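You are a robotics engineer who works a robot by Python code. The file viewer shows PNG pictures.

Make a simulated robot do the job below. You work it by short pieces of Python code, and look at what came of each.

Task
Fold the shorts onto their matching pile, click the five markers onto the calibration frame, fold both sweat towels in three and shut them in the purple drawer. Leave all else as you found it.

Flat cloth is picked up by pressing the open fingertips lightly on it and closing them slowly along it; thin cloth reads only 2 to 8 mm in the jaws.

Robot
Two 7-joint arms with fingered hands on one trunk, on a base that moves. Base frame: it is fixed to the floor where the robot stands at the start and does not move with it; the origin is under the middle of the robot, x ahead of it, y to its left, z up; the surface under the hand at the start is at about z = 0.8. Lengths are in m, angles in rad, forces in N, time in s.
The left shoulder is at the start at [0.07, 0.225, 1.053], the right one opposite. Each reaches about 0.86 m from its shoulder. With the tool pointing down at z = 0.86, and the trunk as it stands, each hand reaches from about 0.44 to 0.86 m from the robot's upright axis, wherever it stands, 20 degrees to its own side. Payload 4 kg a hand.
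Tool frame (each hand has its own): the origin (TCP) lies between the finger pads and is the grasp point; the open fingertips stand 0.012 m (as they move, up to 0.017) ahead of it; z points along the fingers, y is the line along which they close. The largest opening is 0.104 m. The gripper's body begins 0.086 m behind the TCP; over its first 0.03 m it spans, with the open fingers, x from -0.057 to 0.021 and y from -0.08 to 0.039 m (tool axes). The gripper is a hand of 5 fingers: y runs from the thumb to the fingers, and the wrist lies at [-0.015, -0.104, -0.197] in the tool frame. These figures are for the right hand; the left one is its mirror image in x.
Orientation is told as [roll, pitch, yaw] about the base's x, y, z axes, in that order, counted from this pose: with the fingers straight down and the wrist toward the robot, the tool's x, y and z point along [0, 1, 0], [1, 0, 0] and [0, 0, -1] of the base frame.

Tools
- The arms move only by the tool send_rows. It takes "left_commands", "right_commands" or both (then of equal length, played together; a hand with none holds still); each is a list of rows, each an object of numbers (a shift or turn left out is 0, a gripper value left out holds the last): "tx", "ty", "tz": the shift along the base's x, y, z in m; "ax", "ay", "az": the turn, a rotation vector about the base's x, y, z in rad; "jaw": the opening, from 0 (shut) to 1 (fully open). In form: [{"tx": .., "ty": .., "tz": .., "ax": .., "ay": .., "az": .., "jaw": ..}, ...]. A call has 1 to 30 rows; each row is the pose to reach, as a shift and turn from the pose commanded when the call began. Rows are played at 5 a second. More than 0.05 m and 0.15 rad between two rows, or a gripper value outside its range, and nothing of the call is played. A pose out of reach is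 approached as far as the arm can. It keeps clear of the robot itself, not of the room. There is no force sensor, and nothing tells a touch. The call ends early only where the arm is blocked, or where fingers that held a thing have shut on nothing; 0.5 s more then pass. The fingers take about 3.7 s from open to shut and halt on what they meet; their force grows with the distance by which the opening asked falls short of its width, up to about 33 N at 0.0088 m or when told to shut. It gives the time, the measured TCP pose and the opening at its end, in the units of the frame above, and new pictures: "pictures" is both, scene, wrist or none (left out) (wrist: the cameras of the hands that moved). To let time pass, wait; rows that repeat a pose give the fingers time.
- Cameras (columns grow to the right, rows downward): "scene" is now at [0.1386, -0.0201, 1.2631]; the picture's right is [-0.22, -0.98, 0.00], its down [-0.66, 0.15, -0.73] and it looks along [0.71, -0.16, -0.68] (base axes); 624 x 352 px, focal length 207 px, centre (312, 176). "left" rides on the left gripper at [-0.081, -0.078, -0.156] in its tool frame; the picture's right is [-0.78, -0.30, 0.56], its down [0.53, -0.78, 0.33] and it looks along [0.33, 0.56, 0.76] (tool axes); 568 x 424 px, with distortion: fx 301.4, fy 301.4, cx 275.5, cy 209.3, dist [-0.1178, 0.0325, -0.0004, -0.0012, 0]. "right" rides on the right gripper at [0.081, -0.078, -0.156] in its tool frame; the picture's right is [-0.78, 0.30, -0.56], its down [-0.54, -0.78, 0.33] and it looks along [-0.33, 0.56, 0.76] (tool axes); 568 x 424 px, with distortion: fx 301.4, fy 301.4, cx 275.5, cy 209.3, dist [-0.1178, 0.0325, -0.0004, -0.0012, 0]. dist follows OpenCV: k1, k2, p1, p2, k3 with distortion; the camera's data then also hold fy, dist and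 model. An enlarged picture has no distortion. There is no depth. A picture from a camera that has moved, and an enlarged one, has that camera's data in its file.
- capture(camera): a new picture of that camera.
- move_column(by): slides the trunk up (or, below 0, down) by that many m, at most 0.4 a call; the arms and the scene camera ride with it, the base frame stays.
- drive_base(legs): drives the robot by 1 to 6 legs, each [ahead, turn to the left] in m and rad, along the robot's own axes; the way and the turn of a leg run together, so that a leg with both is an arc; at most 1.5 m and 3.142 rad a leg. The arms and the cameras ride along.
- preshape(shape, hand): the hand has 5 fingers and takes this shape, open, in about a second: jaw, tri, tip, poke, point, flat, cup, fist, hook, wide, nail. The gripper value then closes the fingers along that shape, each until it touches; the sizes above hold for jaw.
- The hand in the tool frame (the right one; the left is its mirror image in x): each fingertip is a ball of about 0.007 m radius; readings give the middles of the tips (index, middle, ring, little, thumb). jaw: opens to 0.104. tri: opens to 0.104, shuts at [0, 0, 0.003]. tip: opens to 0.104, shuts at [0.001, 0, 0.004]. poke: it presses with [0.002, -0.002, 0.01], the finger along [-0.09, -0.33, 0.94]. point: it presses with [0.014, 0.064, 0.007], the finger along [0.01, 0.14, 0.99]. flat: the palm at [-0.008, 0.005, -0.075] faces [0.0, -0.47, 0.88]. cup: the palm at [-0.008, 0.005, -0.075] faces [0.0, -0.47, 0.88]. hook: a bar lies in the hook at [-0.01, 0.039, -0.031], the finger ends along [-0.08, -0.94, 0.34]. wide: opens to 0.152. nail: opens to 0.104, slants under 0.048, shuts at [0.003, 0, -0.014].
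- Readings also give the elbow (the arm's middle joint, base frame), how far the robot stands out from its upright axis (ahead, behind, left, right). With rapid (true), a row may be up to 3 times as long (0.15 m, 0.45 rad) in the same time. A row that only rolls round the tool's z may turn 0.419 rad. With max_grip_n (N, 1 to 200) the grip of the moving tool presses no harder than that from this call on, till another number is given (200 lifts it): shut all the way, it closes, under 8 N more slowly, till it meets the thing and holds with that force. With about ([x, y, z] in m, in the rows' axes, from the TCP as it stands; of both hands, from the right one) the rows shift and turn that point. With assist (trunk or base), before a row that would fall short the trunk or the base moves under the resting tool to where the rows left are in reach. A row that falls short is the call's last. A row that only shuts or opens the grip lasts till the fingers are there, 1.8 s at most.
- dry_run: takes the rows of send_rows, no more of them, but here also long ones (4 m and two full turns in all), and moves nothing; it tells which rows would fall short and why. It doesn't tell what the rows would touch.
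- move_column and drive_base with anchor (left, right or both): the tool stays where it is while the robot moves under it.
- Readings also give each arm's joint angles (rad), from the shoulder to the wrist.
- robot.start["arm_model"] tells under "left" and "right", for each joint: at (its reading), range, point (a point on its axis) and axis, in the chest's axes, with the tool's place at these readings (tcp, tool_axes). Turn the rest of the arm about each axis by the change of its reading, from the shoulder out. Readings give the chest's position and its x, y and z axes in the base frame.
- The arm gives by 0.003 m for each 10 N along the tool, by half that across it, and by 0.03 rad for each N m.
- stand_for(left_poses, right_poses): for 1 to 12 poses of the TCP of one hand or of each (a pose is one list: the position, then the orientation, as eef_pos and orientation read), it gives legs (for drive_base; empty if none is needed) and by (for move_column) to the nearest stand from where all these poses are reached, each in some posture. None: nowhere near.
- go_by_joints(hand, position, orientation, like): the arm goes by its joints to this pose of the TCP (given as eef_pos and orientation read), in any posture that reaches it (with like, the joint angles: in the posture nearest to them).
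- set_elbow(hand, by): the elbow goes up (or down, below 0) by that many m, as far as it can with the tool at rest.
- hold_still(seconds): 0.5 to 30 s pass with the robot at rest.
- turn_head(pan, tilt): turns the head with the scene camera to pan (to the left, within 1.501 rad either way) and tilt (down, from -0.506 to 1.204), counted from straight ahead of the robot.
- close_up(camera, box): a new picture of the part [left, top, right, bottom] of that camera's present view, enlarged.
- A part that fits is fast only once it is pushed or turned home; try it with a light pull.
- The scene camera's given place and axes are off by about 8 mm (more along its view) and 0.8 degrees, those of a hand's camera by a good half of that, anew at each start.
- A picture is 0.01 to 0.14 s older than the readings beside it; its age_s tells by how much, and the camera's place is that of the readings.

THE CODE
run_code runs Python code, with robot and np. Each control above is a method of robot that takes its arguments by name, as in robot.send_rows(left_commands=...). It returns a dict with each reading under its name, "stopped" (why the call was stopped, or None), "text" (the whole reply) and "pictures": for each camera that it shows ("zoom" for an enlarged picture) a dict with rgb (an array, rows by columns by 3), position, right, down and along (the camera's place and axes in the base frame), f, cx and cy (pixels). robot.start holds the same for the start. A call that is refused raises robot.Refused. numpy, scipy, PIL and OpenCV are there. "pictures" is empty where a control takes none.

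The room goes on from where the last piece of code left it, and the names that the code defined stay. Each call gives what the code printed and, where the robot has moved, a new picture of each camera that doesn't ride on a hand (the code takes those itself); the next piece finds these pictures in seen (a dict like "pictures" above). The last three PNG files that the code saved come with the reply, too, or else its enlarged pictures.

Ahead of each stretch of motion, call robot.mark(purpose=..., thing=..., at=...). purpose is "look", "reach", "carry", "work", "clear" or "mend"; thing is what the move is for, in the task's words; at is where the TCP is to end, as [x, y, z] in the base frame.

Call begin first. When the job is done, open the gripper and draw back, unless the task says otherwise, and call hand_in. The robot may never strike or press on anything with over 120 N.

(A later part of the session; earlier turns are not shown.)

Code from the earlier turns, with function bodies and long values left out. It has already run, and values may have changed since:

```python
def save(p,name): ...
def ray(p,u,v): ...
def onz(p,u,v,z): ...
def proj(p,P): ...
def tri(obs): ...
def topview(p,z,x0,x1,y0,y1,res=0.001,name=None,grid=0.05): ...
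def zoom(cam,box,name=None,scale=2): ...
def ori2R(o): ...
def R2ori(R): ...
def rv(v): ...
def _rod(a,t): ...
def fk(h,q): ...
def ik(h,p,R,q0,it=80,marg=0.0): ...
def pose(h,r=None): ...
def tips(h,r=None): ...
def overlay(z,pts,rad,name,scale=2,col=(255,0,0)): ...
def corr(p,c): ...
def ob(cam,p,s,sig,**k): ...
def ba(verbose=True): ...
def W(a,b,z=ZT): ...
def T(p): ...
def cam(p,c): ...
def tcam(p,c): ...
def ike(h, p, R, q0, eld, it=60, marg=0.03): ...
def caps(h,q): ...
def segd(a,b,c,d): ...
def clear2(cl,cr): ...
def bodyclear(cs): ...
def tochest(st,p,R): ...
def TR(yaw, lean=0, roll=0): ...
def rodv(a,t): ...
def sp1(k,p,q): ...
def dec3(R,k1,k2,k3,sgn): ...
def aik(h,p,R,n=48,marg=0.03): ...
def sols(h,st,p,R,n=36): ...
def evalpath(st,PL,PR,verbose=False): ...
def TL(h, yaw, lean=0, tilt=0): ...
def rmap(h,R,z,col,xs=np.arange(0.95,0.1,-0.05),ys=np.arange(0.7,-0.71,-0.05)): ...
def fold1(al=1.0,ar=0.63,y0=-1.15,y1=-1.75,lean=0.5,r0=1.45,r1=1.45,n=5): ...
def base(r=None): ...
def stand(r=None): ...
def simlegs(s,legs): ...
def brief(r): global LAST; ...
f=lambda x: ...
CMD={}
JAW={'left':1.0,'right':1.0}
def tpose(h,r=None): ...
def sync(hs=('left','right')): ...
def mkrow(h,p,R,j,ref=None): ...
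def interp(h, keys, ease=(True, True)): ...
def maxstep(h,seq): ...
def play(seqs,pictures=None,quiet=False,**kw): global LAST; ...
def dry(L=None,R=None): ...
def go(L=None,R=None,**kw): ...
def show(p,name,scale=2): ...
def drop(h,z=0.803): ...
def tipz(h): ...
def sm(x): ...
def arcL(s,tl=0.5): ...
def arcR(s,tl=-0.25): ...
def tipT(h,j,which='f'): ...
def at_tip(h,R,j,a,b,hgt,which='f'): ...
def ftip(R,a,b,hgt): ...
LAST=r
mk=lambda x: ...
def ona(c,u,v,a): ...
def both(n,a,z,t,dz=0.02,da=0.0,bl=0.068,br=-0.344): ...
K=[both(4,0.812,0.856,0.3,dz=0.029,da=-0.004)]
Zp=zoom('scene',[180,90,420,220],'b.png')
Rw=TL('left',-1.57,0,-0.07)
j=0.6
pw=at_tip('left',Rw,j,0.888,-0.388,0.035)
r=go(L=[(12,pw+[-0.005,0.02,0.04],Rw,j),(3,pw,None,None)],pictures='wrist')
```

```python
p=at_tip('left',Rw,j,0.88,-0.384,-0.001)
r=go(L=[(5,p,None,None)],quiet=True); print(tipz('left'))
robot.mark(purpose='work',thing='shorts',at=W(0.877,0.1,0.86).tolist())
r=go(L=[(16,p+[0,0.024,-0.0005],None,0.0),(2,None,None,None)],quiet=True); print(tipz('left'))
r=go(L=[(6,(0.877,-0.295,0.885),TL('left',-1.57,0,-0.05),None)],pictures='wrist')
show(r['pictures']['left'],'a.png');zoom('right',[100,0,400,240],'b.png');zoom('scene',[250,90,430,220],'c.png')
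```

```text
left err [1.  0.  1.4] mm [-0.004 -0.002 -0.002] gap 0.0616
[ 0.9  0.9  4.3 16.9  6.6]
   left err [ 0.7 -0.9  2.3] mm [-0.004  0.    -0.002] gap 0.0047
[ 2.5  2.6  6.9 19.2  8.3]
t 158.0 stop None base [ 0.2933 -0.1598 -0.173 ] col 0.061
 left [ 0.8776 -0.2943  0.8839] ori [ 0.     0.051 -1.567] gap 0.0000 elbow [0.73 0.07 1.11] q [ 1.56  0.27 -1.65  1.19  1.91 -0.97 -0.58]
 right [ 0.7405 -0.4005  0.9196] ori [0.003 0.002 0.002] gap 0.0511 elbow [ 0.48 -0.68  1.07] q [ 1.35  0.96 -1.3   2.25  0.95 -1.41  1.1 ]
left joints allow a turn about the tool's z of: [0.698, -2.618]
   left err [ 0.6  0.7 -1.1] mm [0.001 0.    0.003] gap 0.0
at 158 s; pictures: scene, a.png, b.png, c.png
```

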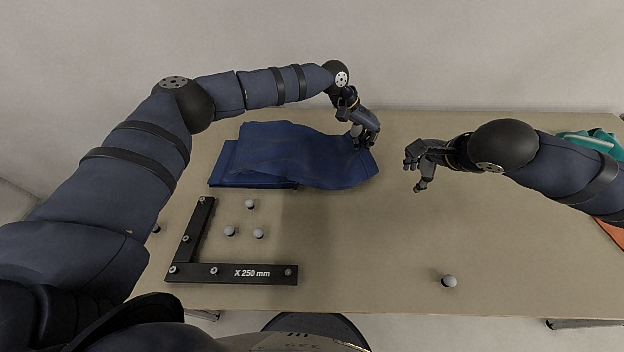

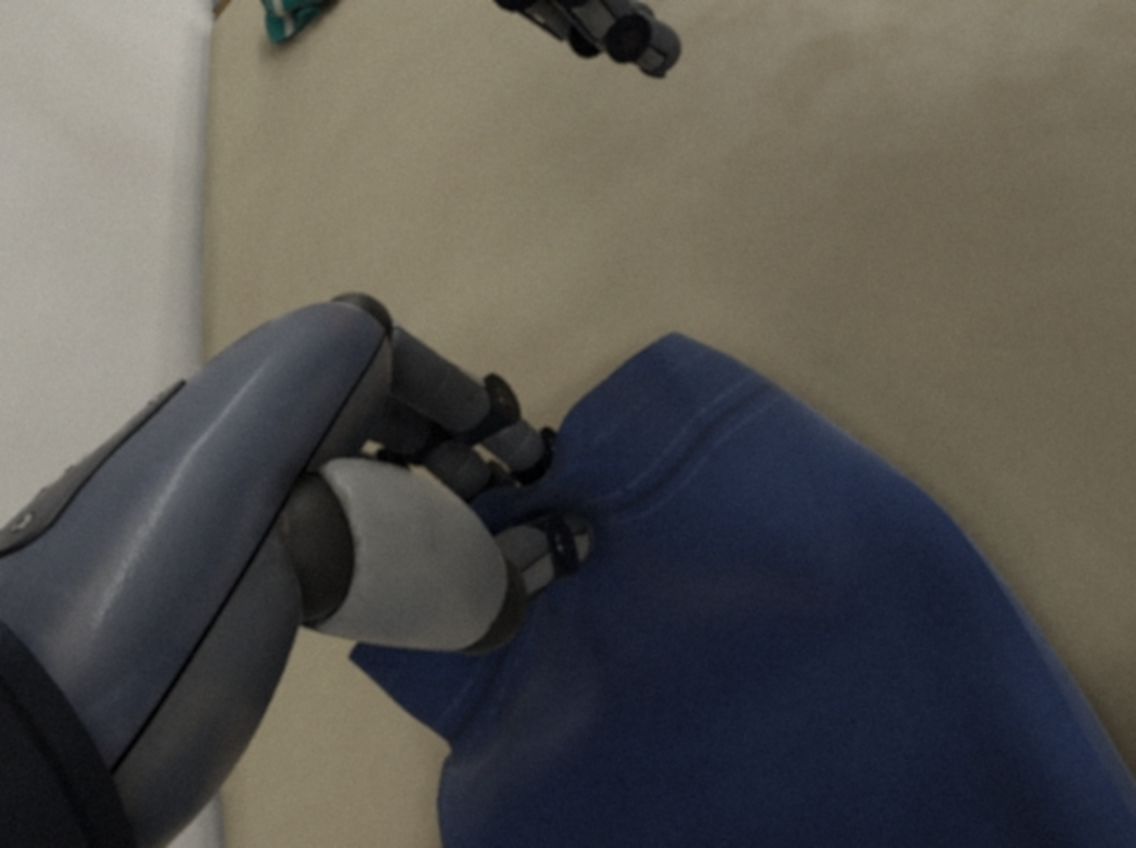

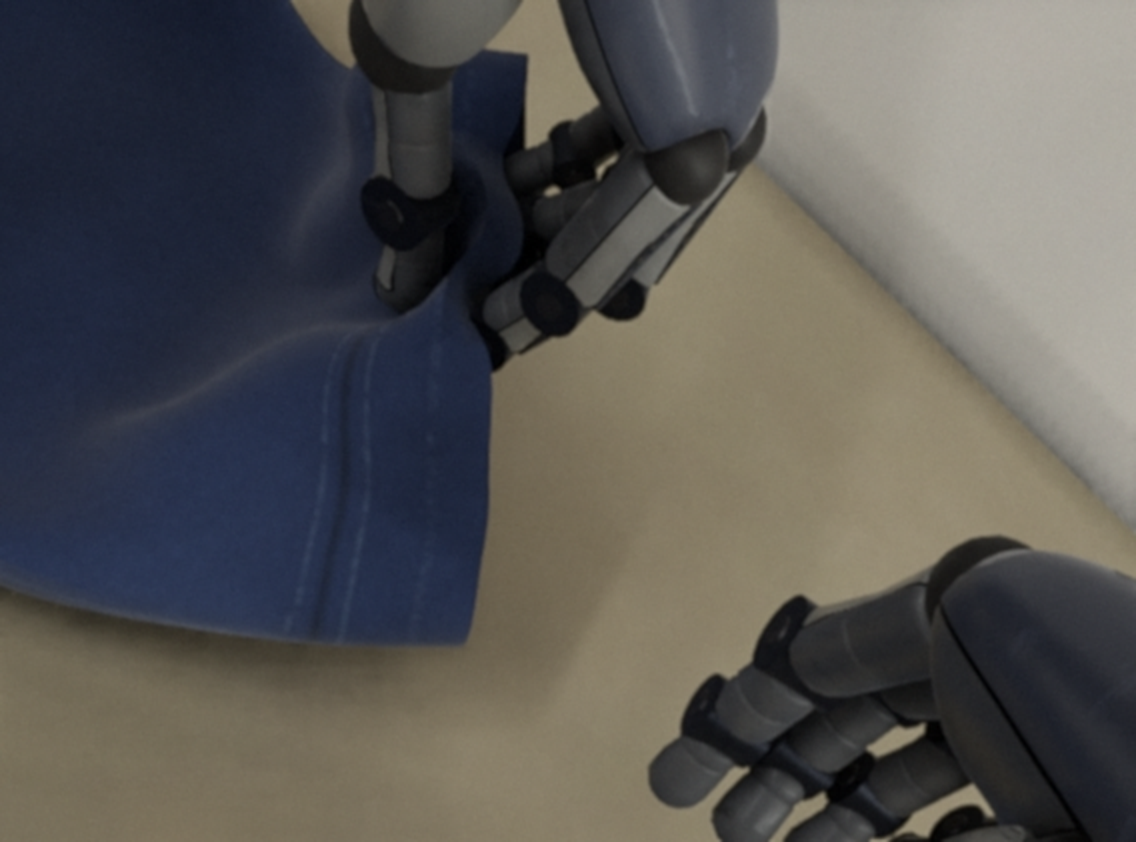

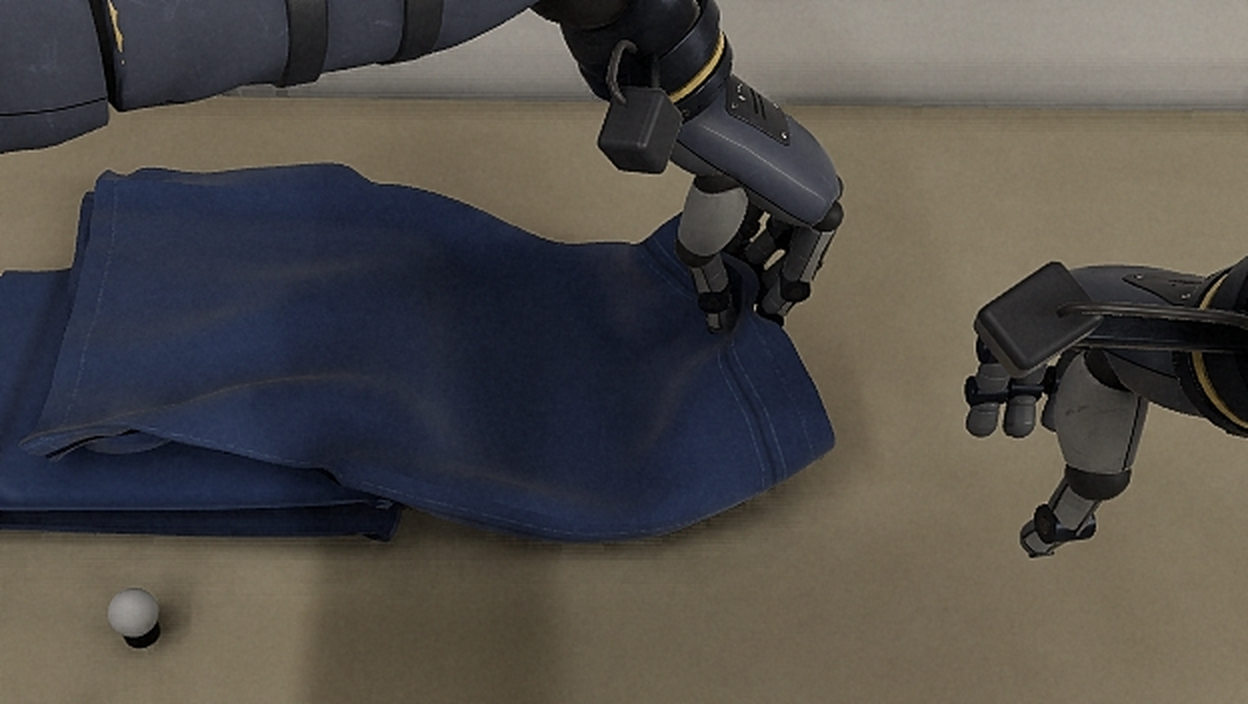

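```python
r=go(L=[(5,(0.879,-0.21,0.96),TL('left',-1.57,0,0.05),None),(6,(0.881,-0.08,0.99),TL('left',-1.57,0,0.25),None)],pictures='wrist')
show(r['pictures']['left'],'a.png');zoom('right',[80,0,380,200],'b.png');zoom('scene',[190,60,410,220],'c.png'); print(r['left_fingertips'])
```

```text
t 160.7 stop None base [ 0.2933 -0.1598 -0.173 ] col 0.057
 left [ 0.8821 -0.079   0.9892] ori [ 0.    -0.251 -1.567] gap 0.0000 elbow [0.66 0.26 1.11] q [ 1.56  0.92 -1.42  1.49  2.25 -1.12 -0.94]
 right [ 0.7406 -0.4003  0.9196] ori [0.002 0.002 0.002] gap 0.0511 elbow [ 0.48 -0.68  1.07] q [ 1.37  0.96 -1.31  2.25  0.97 -1.41  1.1 ]
left joints allow a turn about the tool's z of: [2.094, -4.014]
   left err [ 1.1  1.  -0.8] mm [-0.001 -0.     0.003] gap 0.0
[[-0.0061, 0.0137, 0.0062], [0.0148, 0.0076, 0.0044], [0.0282, 0.0004, 0.0004], [0.0426, 0.0026, -0.0114], [-0.0031, -0.0035, 0.0003]]
at 161 s; pictures: scene, a.png, b.png, c.png
```

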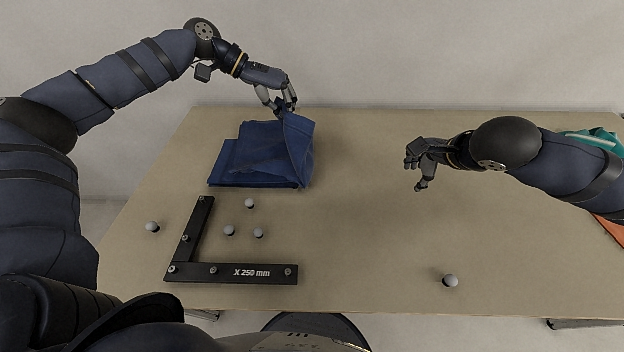

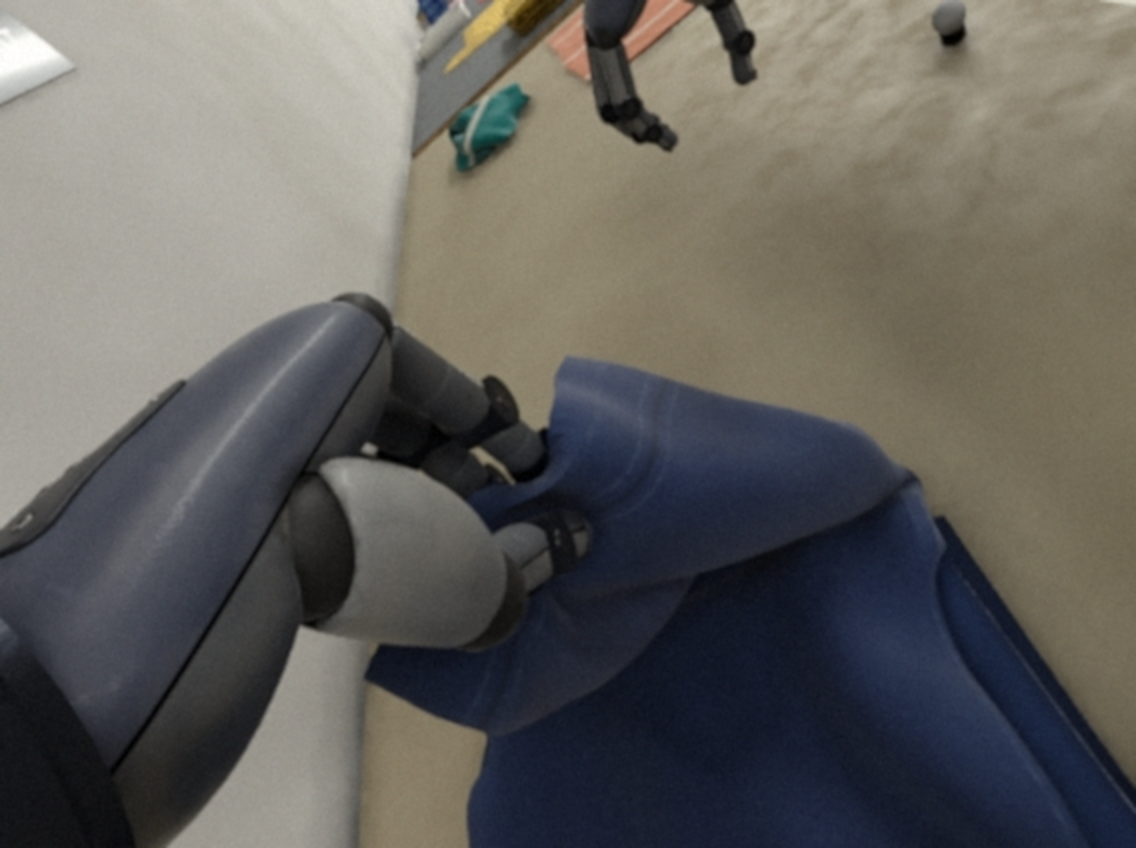

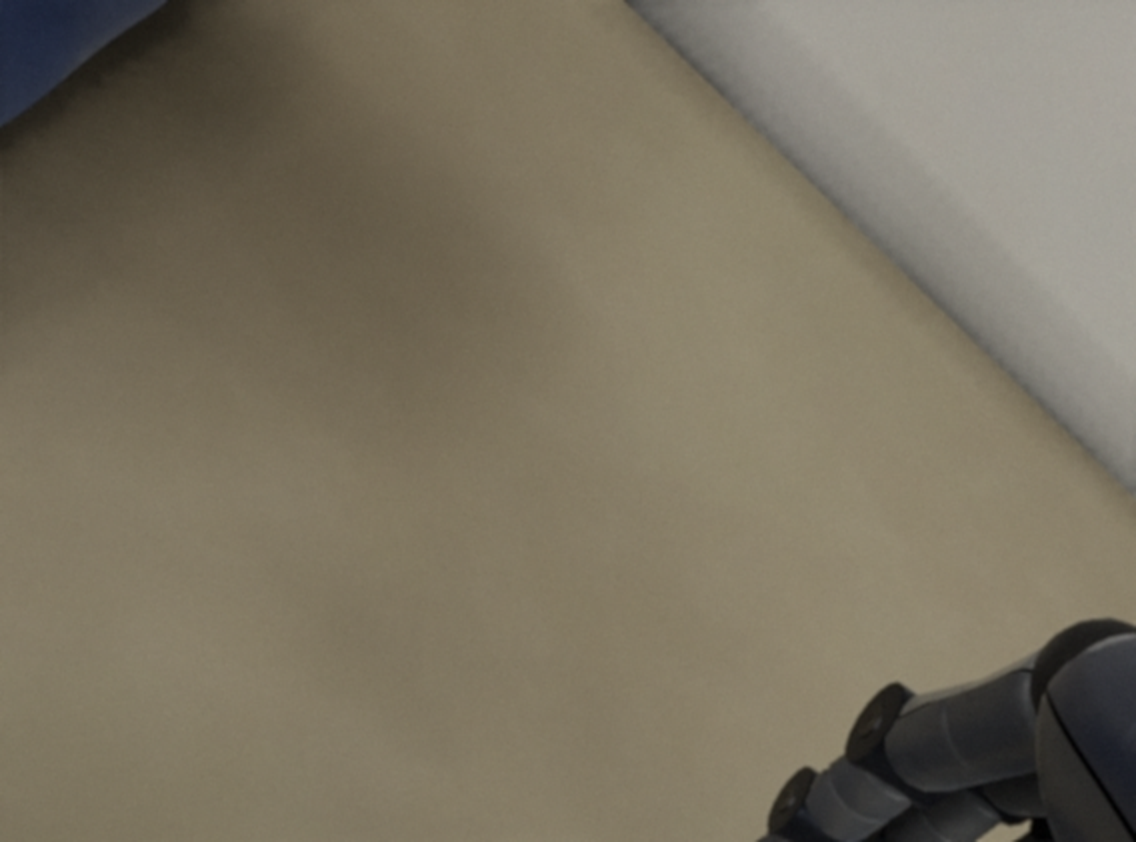

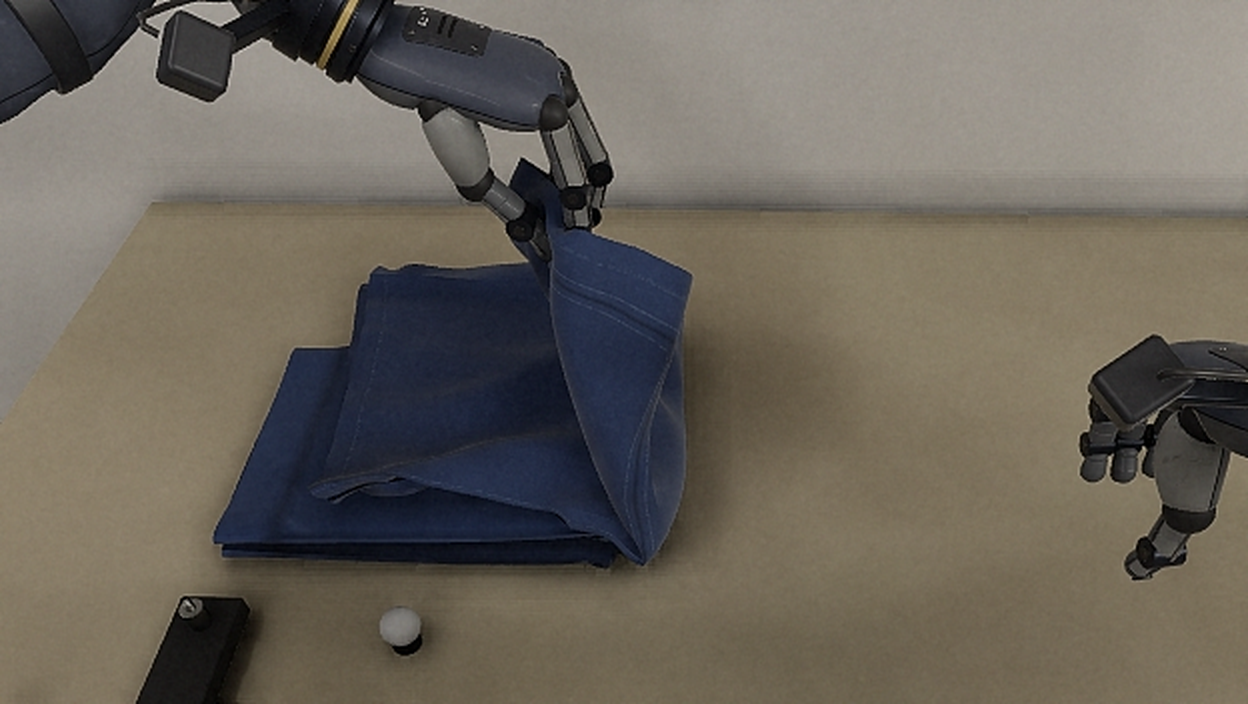

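```python
r=go(L=[(5,(0.88,0.005,0.955),TL('left',-1.62,0,0.42),None),(4,(0.878,0.052,0.905),TL('left',-1.68,0,0.55),None),(4,(0.877,0.07,0.868),TL('left',-1.7,0,0.62),None)],pictures='wrist')
show(r['pictures']['left'],'a.png');Zp=zoom('scene',[170,80,350,210],'b.png')
```

```text
t 164.4 stop None base [ 0.2933 -0.1598 -0.173 ] col 0.056
 left [0.878  0.0706 0.8676] ori [-0.002 -0.618 -1.698] gap 0.0000 elbow [0.61 0.29 1.01] q [ 0.99  1.   -1.03  1.03  2.56 -1.52 -1.69]
 right [ 0.7406 -0.4005  0.9195] ori [0.002 0.002 0.002] gap 0.0511 elbow [ 0.48 -0.68  1.07] q [ 1.37  0.96 -1.31  2.25  0.97 -1.41  1.1 ]
left joints allow a turn about the tool's z of: [1.222, -1.396]
   left err [ 1.   0.6 -0.4] mm [0.002 0.001 0.001] gap 0.0
at 164 s; pictures: scene, a.png, b.png
```

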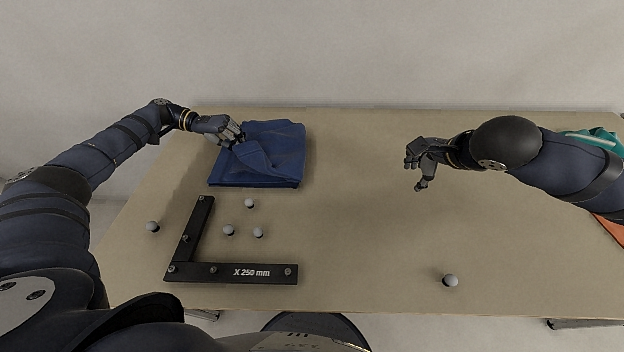

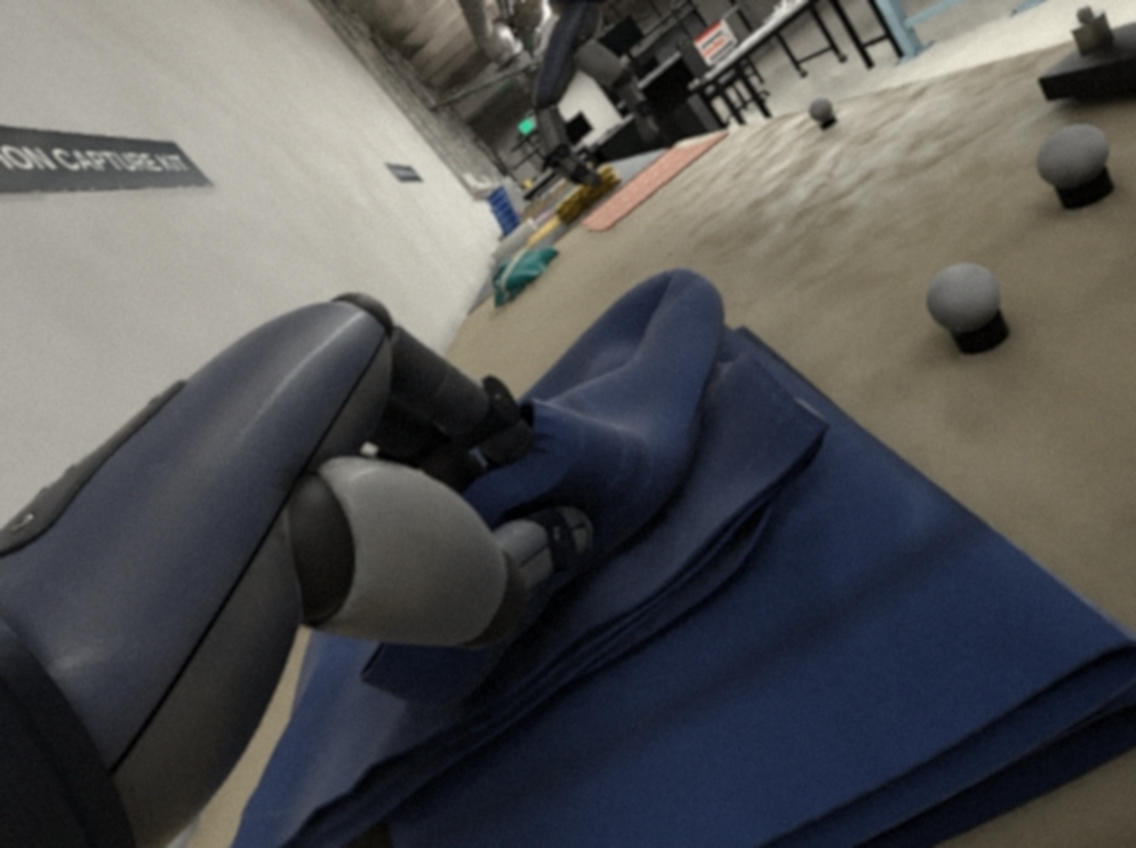

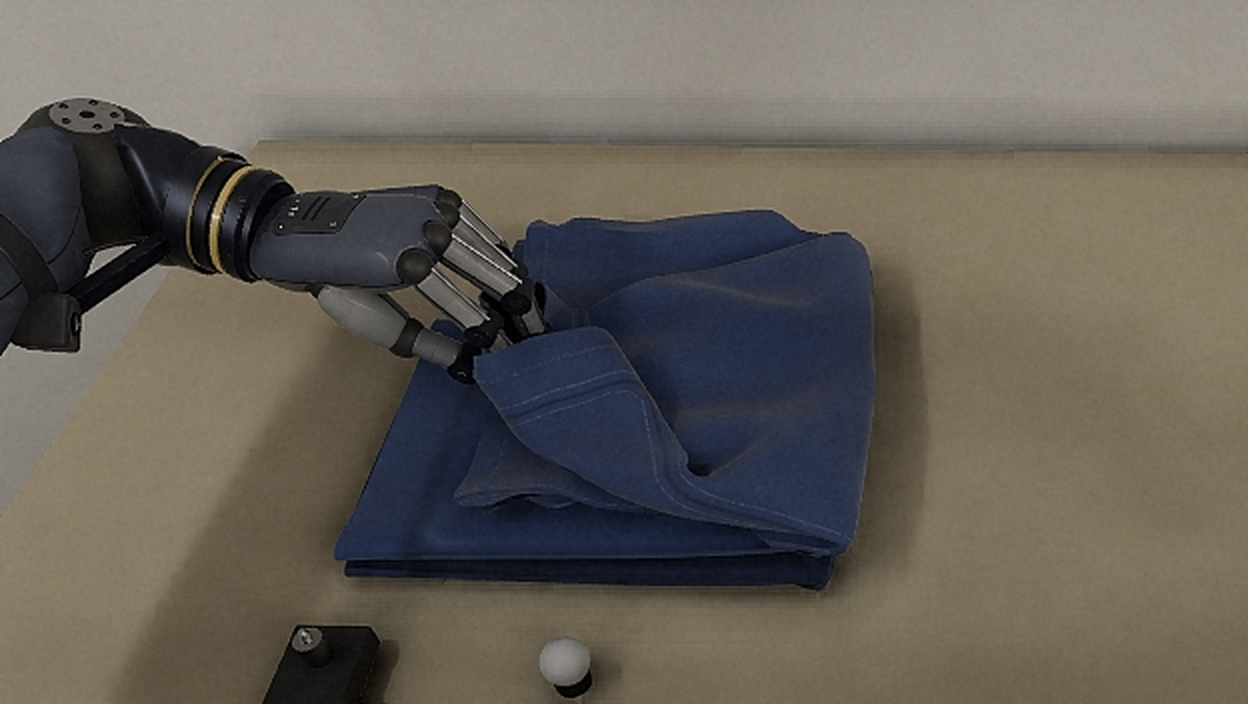

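```python
robot.mark(purpose='clear',thing='shorts',at=W(0.9,0.13,0.93).tolist())
r=go(L=[(5,(0.877,0.08,0.872),TL('left',-1.65,0,0.45),0.28),(5,(0.877,0.135,0.878),TL('left',-1.6,0,0.25),0.35),(5,(0.885,0.14,0.94),TL('left',-1.3,0,0),0.5)],pictures='wrist')
show(r['pictures']['left'],'a.png');Zp=zoom('scene',[170,80,350,210],'b.png')
topview(tcam(Zp,'scene'),0.85,0.7,1.15,-0.25,0.25,0.0006,'c.png',0.05)
```

```text
t 167.9 stop None base [ 0.2933 -0.1598 -0.173 ] col 0.056
 left [0.8857 0.1404 0.9395] ori [-0.004 -0.003 -1.296] gap 0.0500 elbow [0.58 0.33 1.08] q [ 1.32  1.23 -1.14  1.43  1.99 -1.36 -0.96]
 right [ 0.7406 -0.4003  0.9196] ori [0.002 0.002 0.002] gap 0.0511 elbow [ 0.48 -0.68  1.07] q [ 1.37  0.96 -1.31  2.25  0.97 -1.41  1.1 ]
left joints allow a turn about the tool's z of: [2.094, -3.84]
   left err [ 0.7  0.4 -0.5] mm [-0.004  0.003  0.004] gap 0.05
at 168 s; pictures: scene, a.png, b.png, c.png
```

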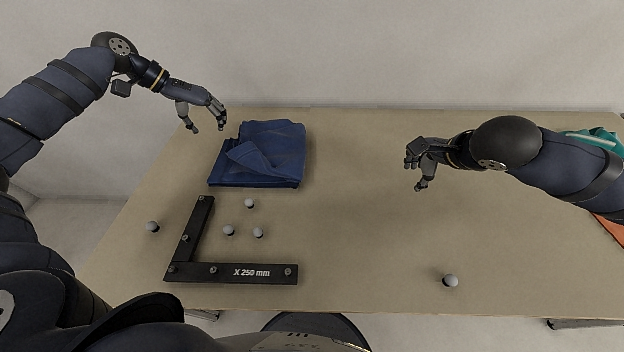

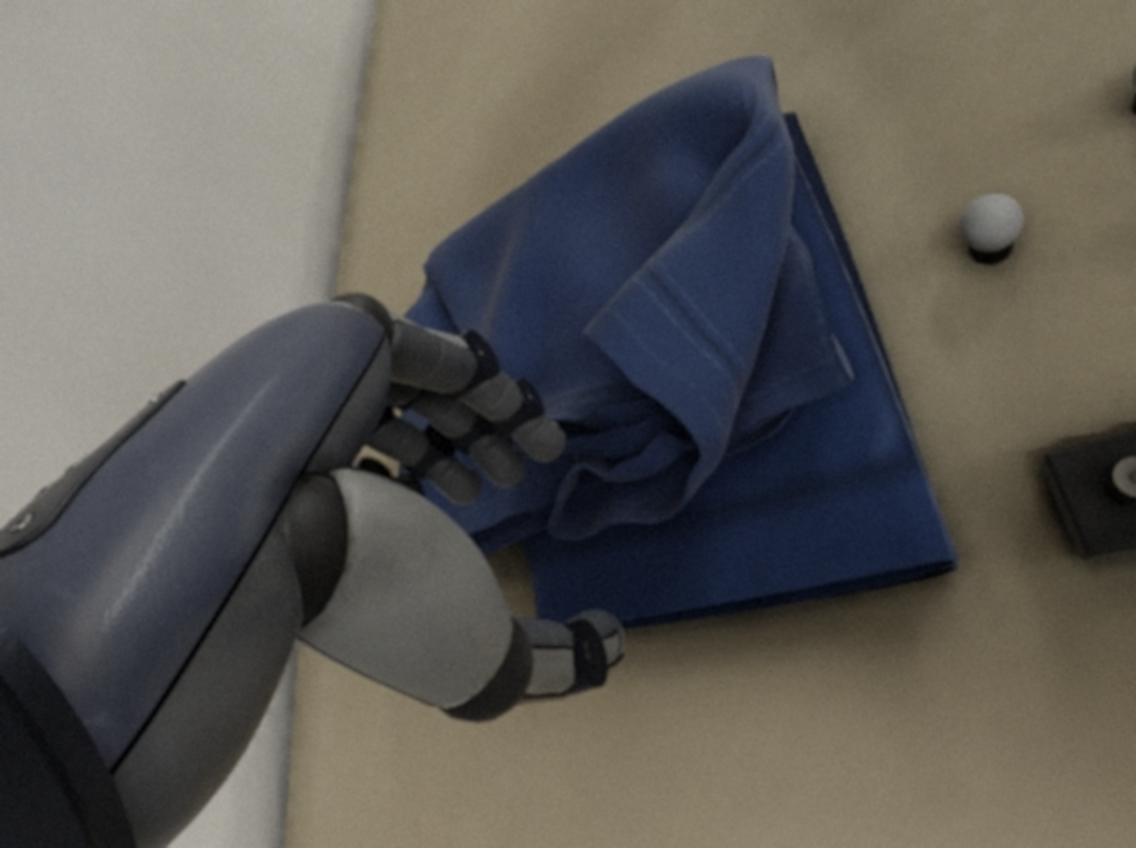

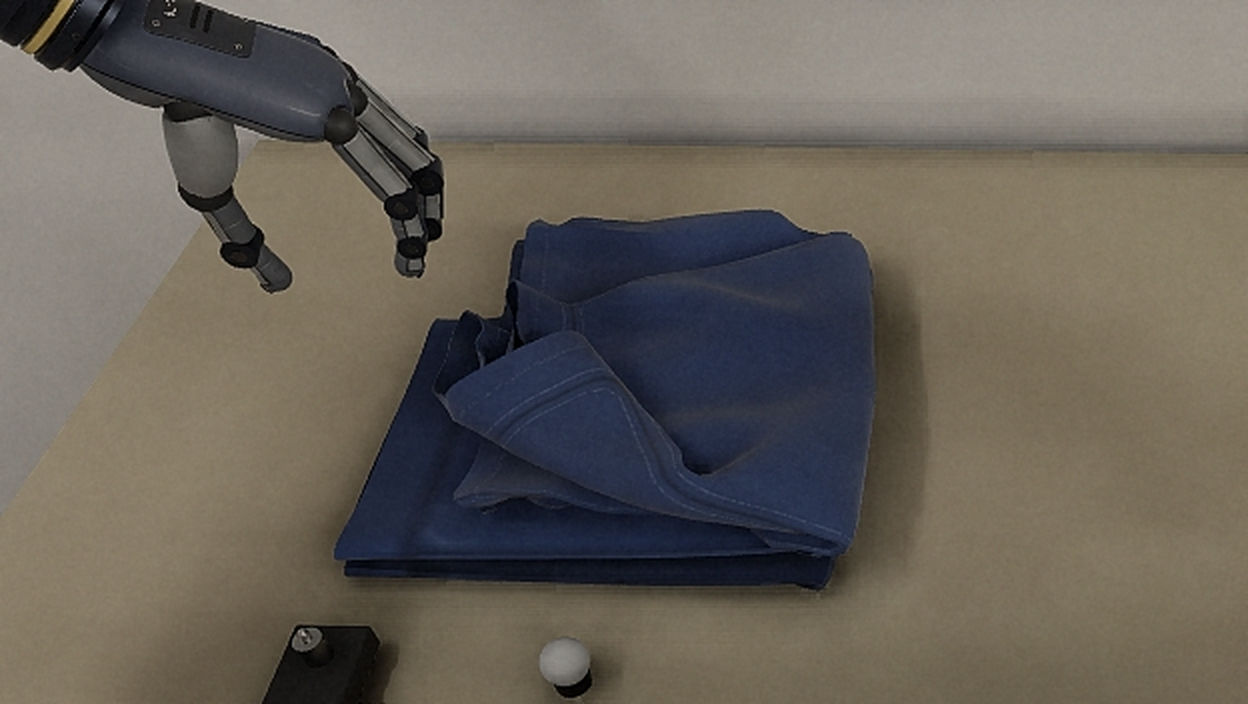

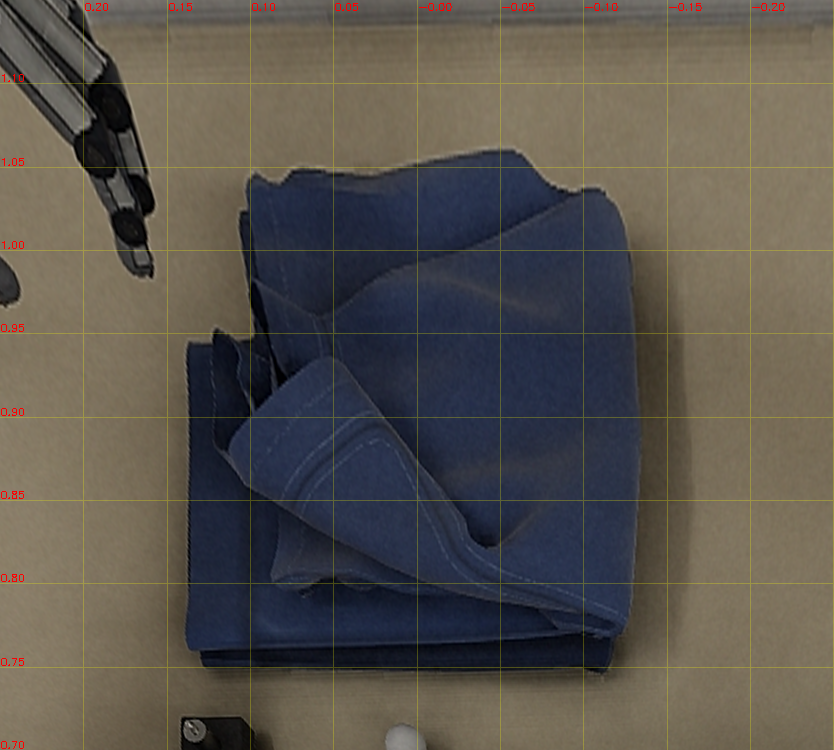

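```python
tc=tcam(Zp,'scene');lc=tcam(r['pictures']['left'],'left')
cor=tri([(tc,583/2,333/2),(lc,585/2,333/2)]);print('corner',cor)
print('seam corner',tri([(tc,612/2,385/2),(lc,650/2,268/2)]))
print('fold near',tri([(tc,848/2,545/2),(lc,772/2,60/2)]),'fold far',tri([(tc,860/2,238/2),(lc,428/2,262/2)]))
print('hem inner',tri([(tc,456/2,497/2),(lc,852/2,378/2)]))
```

```text
corner (array([0.8998, 0.0306, 0.88  ]), [0.0001, 0.0001])
seam corner (array([0.8634, 0.008 , 0.876 ]), [0.0008, 0.0008])
fold near (array([ 0.7796, -0.1244,  0.8437]), [0.0, 0.0]) fold far (array([ 1.0436, -0.1186,  0.8409]), [0.0008, 0.0008])
hem inner (array([0.7976, 0.0827, 0.8553]), [0.0003, 0.0003])
at 168 s; pictures: none, as the robot has not moved
```

```python
Rs_=TL('left',-0.45,0,-0.4); j=0.55
q0=at_tip('left',Rs_,j,0.94,0.012,0.1);q1=at_tip('left',Rs_,j,0.936,0.012,0.058);q2=at_tip('left',Rs_,j,0.87,0.045,0.062);q3=at_tip('left',Rs_,j,0.775,0.1,0.064)
dry([(p,Rs_) for p in(q0,q1,q2,q3)])
robot.mark(purpose='mend',thing='shorts',at=W(*q3).tolist())
r=go(L=[(8,q0,Rs_,j),(3,q1,None,None),(6,q2,None,None),(8,q3,None,None),(4,q3+[-0.02,0.03,0.06],None,None)],pictures='wrist')
show(r['pictures']['left'],'a.png');Zp=zoom('scene',[170,80,350,210],'b.png')
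```

```text
every row is in reach
left fingertips at the last pose, as now bent (base frame): [[0.77, -0.078, 0.872], [0.782, -0.065, 0.872], [0.794, -0.053, 0.875], [0.808, -0.045, 0.886], [0.728, -0.036, 0.898]]
t 175.0 stop None base [ 0.2933 -0.1598 -0.173 ] col 0.057
 left [0.7259 0.1415 0.9482] ori [ 0.002  0.4   -0.453] gap 0.0569 elbow [0.49 0.37 1.11] q [ 1.41  1.53 -1.19  2.16  1.6  -1.52  0.35]
 right [ 0.7406 -0.4003  0.9196] ori [0.002 0.002 0.002] gap 0.0511 elbow [ 0.48 -0.68  1.07] q [ 1.37  0.96 -1.31  2.25  0.96 -1.41  1.1 ]
left joints allow a turn about the tool's z of: [2.618, -2.618]
   left err [ 0.7  0.4 -0.5] mm [ 0.002 -0.001 -0.004] gap 0.0569
at 175 s; pictures: scene, a.png, b.png
```

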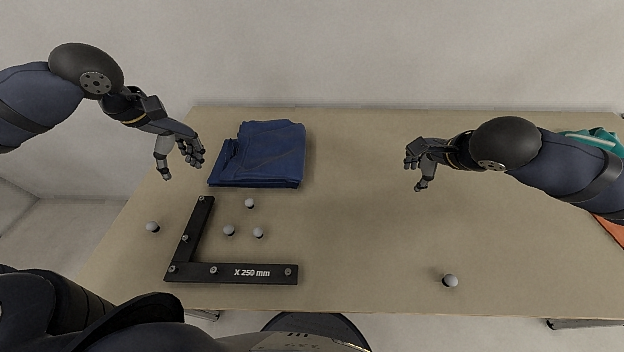

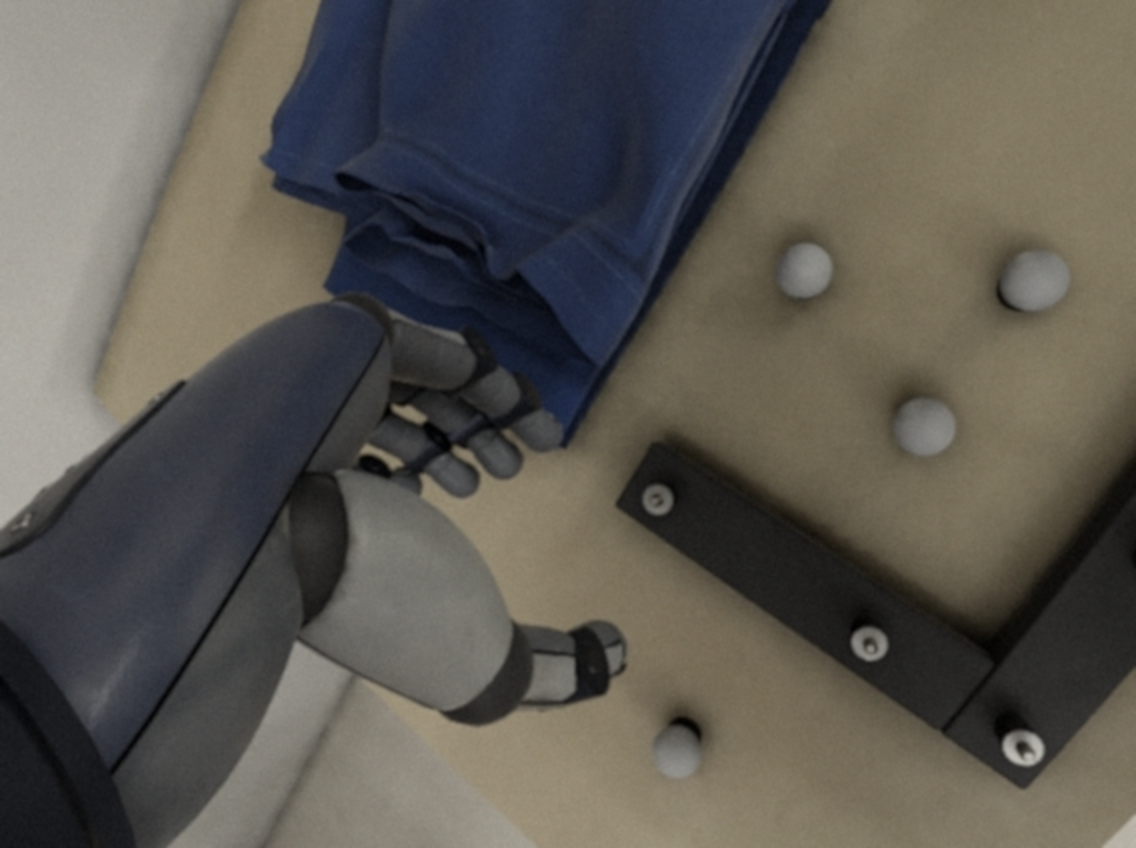

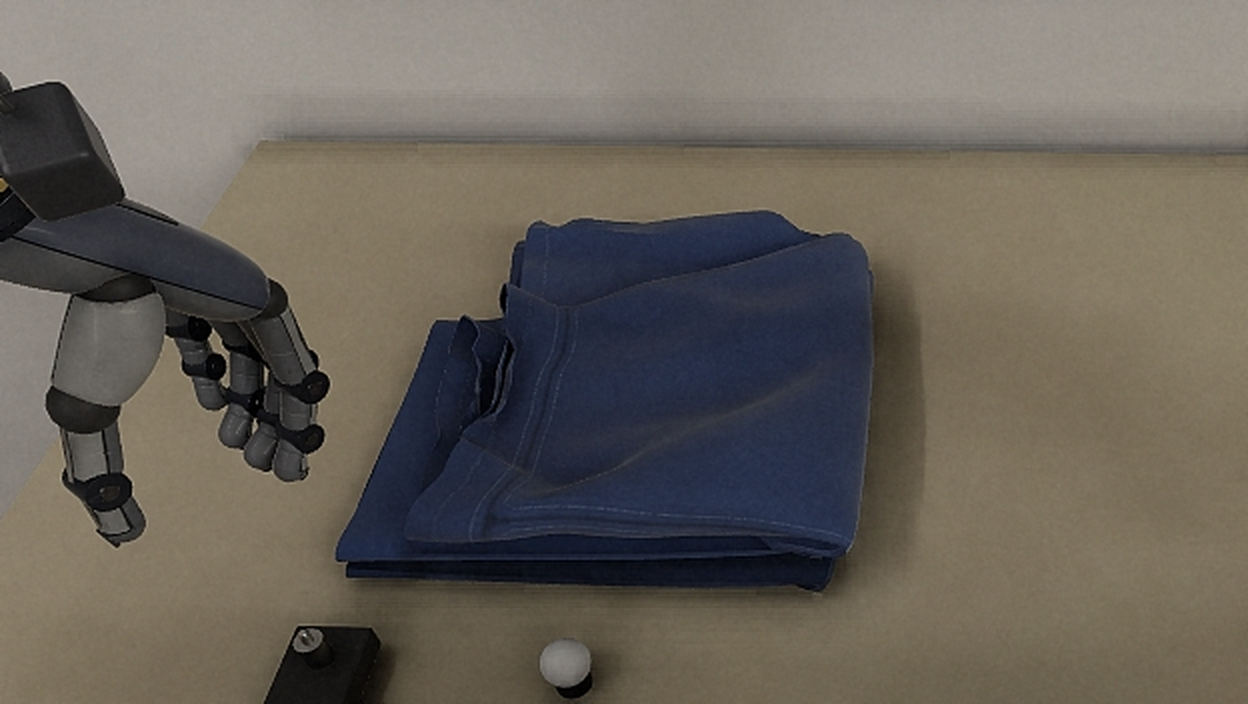

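```python
print(robot.start['time_s'],LAST['time_s'],CMD['left'][0],JAW)
Za1=zoom('scene',[185,185,265,245],'a.png');Za2=zoom('left',[400,290,540,410],'b.png');Za3=zoom('left',[295,200,405,400],'c.png')
```

```text
0.0 175.0 [0.7252 0.1411 0.9487] {'left': 0.55, 'right': 0.5}
at 175 s; pictures: a.png, b.png, c.png
```

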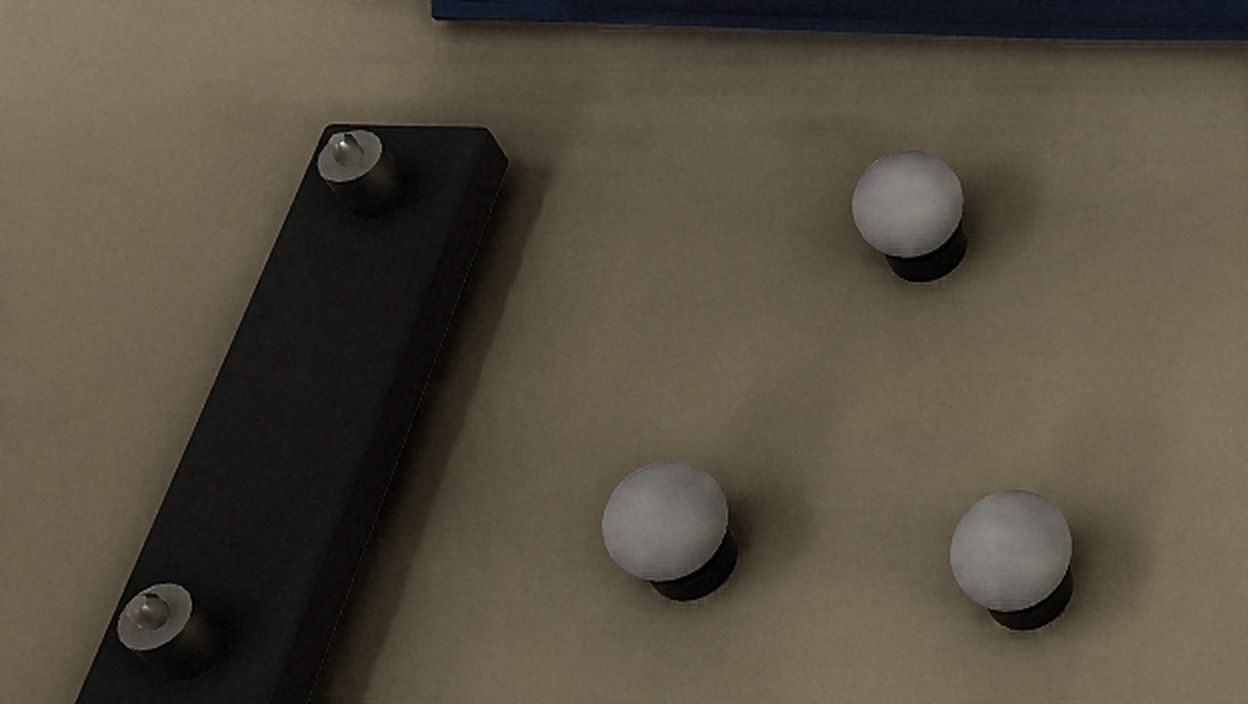

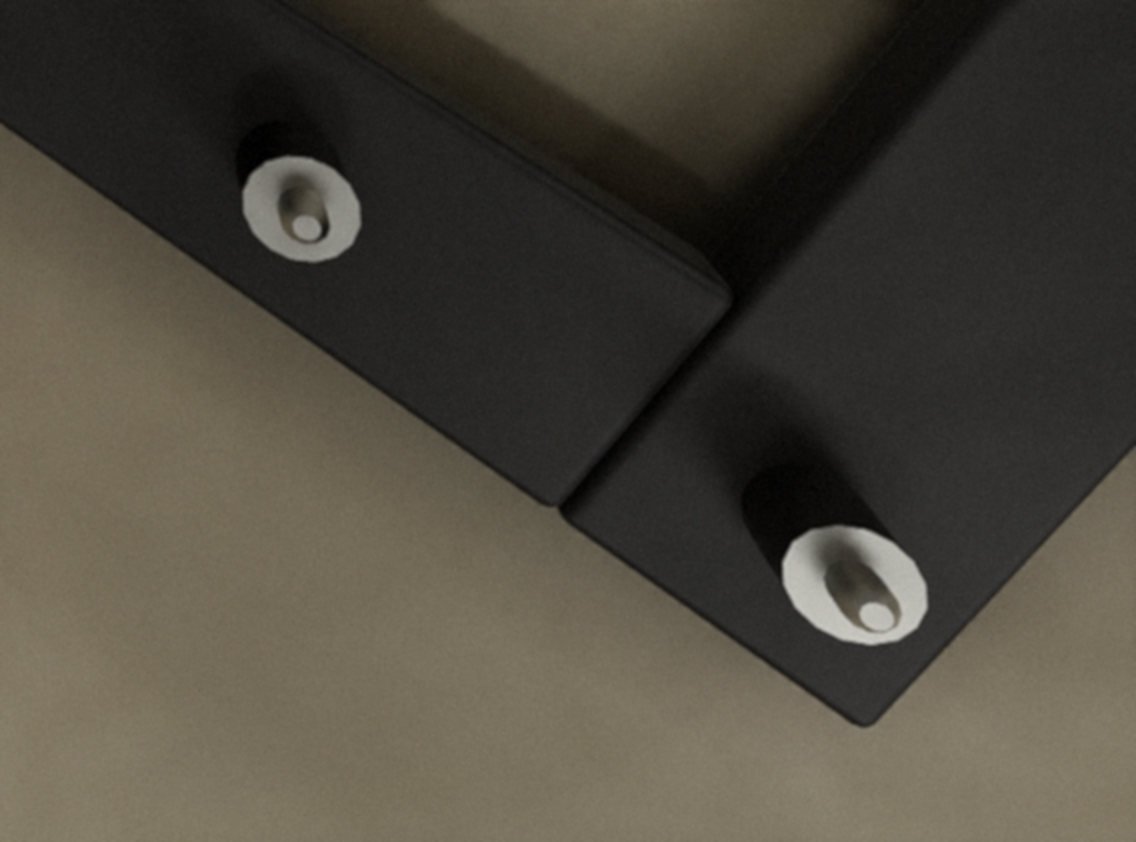

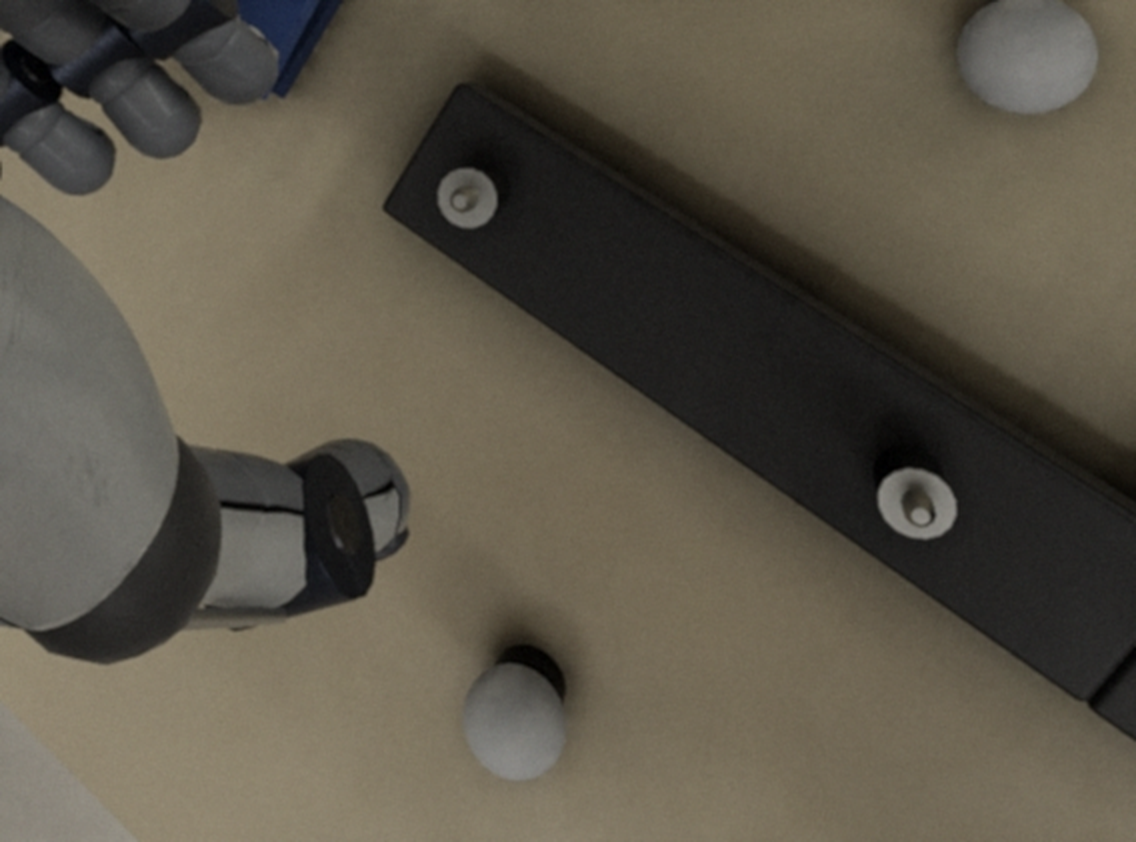

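```python
jobs=[('left',(0.6465,0.25,0.823),-1.45),('left',(0.542,0.142,0.86),-1.45),('left',(0.641,0.052,0.823),-1.45),('left',(0.622,0.142,0.86),-1.45),('left',(0.721,0.017,0.823),-1.85),('left',(0.722,0.142,0.86),-1.45),
('right',(0.537,-0.46,0.823),1.45),('right',(0.542,-0.108,0.86),1.45),('right',(0.636,-0.023,0.823),1.45),('right',(0.542,0.052,0.86),1.45)]
for st in[stand(),(0.16,-0.135,-0.17,0.057),(0.16,-0.125,0.0,0.057),(0.16,-0.125,0.0,0.12)]:
    print(np.round(st,3),[(len(s[0]),round(float(s[2]),2)) for s in[sols(h,st,p,TL(h,y)) for h,p,y in jobs]])
```

```text
[ 0.293 -0.16  -0.173  0.057] [(22, 0.4), (20, 0.25), (12, 0.28), (19, 0.3), (10, 0.38), (14, 0.38), (12, 0.29), (12, 0.29), (11, 0.42), (8, 0.41)]
[ 0.16  -0.135 -0.17   0.057] [(21, 0.48), (12, 0.33), (14, 0.4), (17, 0.4), (12, 0.51), (18, 0.49), (9, 0.41), (12, 0.39), (12, 0.52), (11, 0.48)]
[ 0.16  -0.125  0.     0.057] [(16, 0.5), (11, 0.35), (9, 0.43), (13, 0.42), (11, 0.54), (16, 0.52), (10, 0.39), (10, 0.35), (11, 0.47), (13, 0.44)]
[ 0.16  -0.125  0.     0.12 ] [(18, 0.51), (12, 0.37), (11, 0.44), (15, 0.44), (13, 0.56), (19, 0.53), (12, 0.41), (11, 0.36), (15, 0.49), (15, 0.45)]
at 175 s; pictures: none, as the robot has not moved
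```

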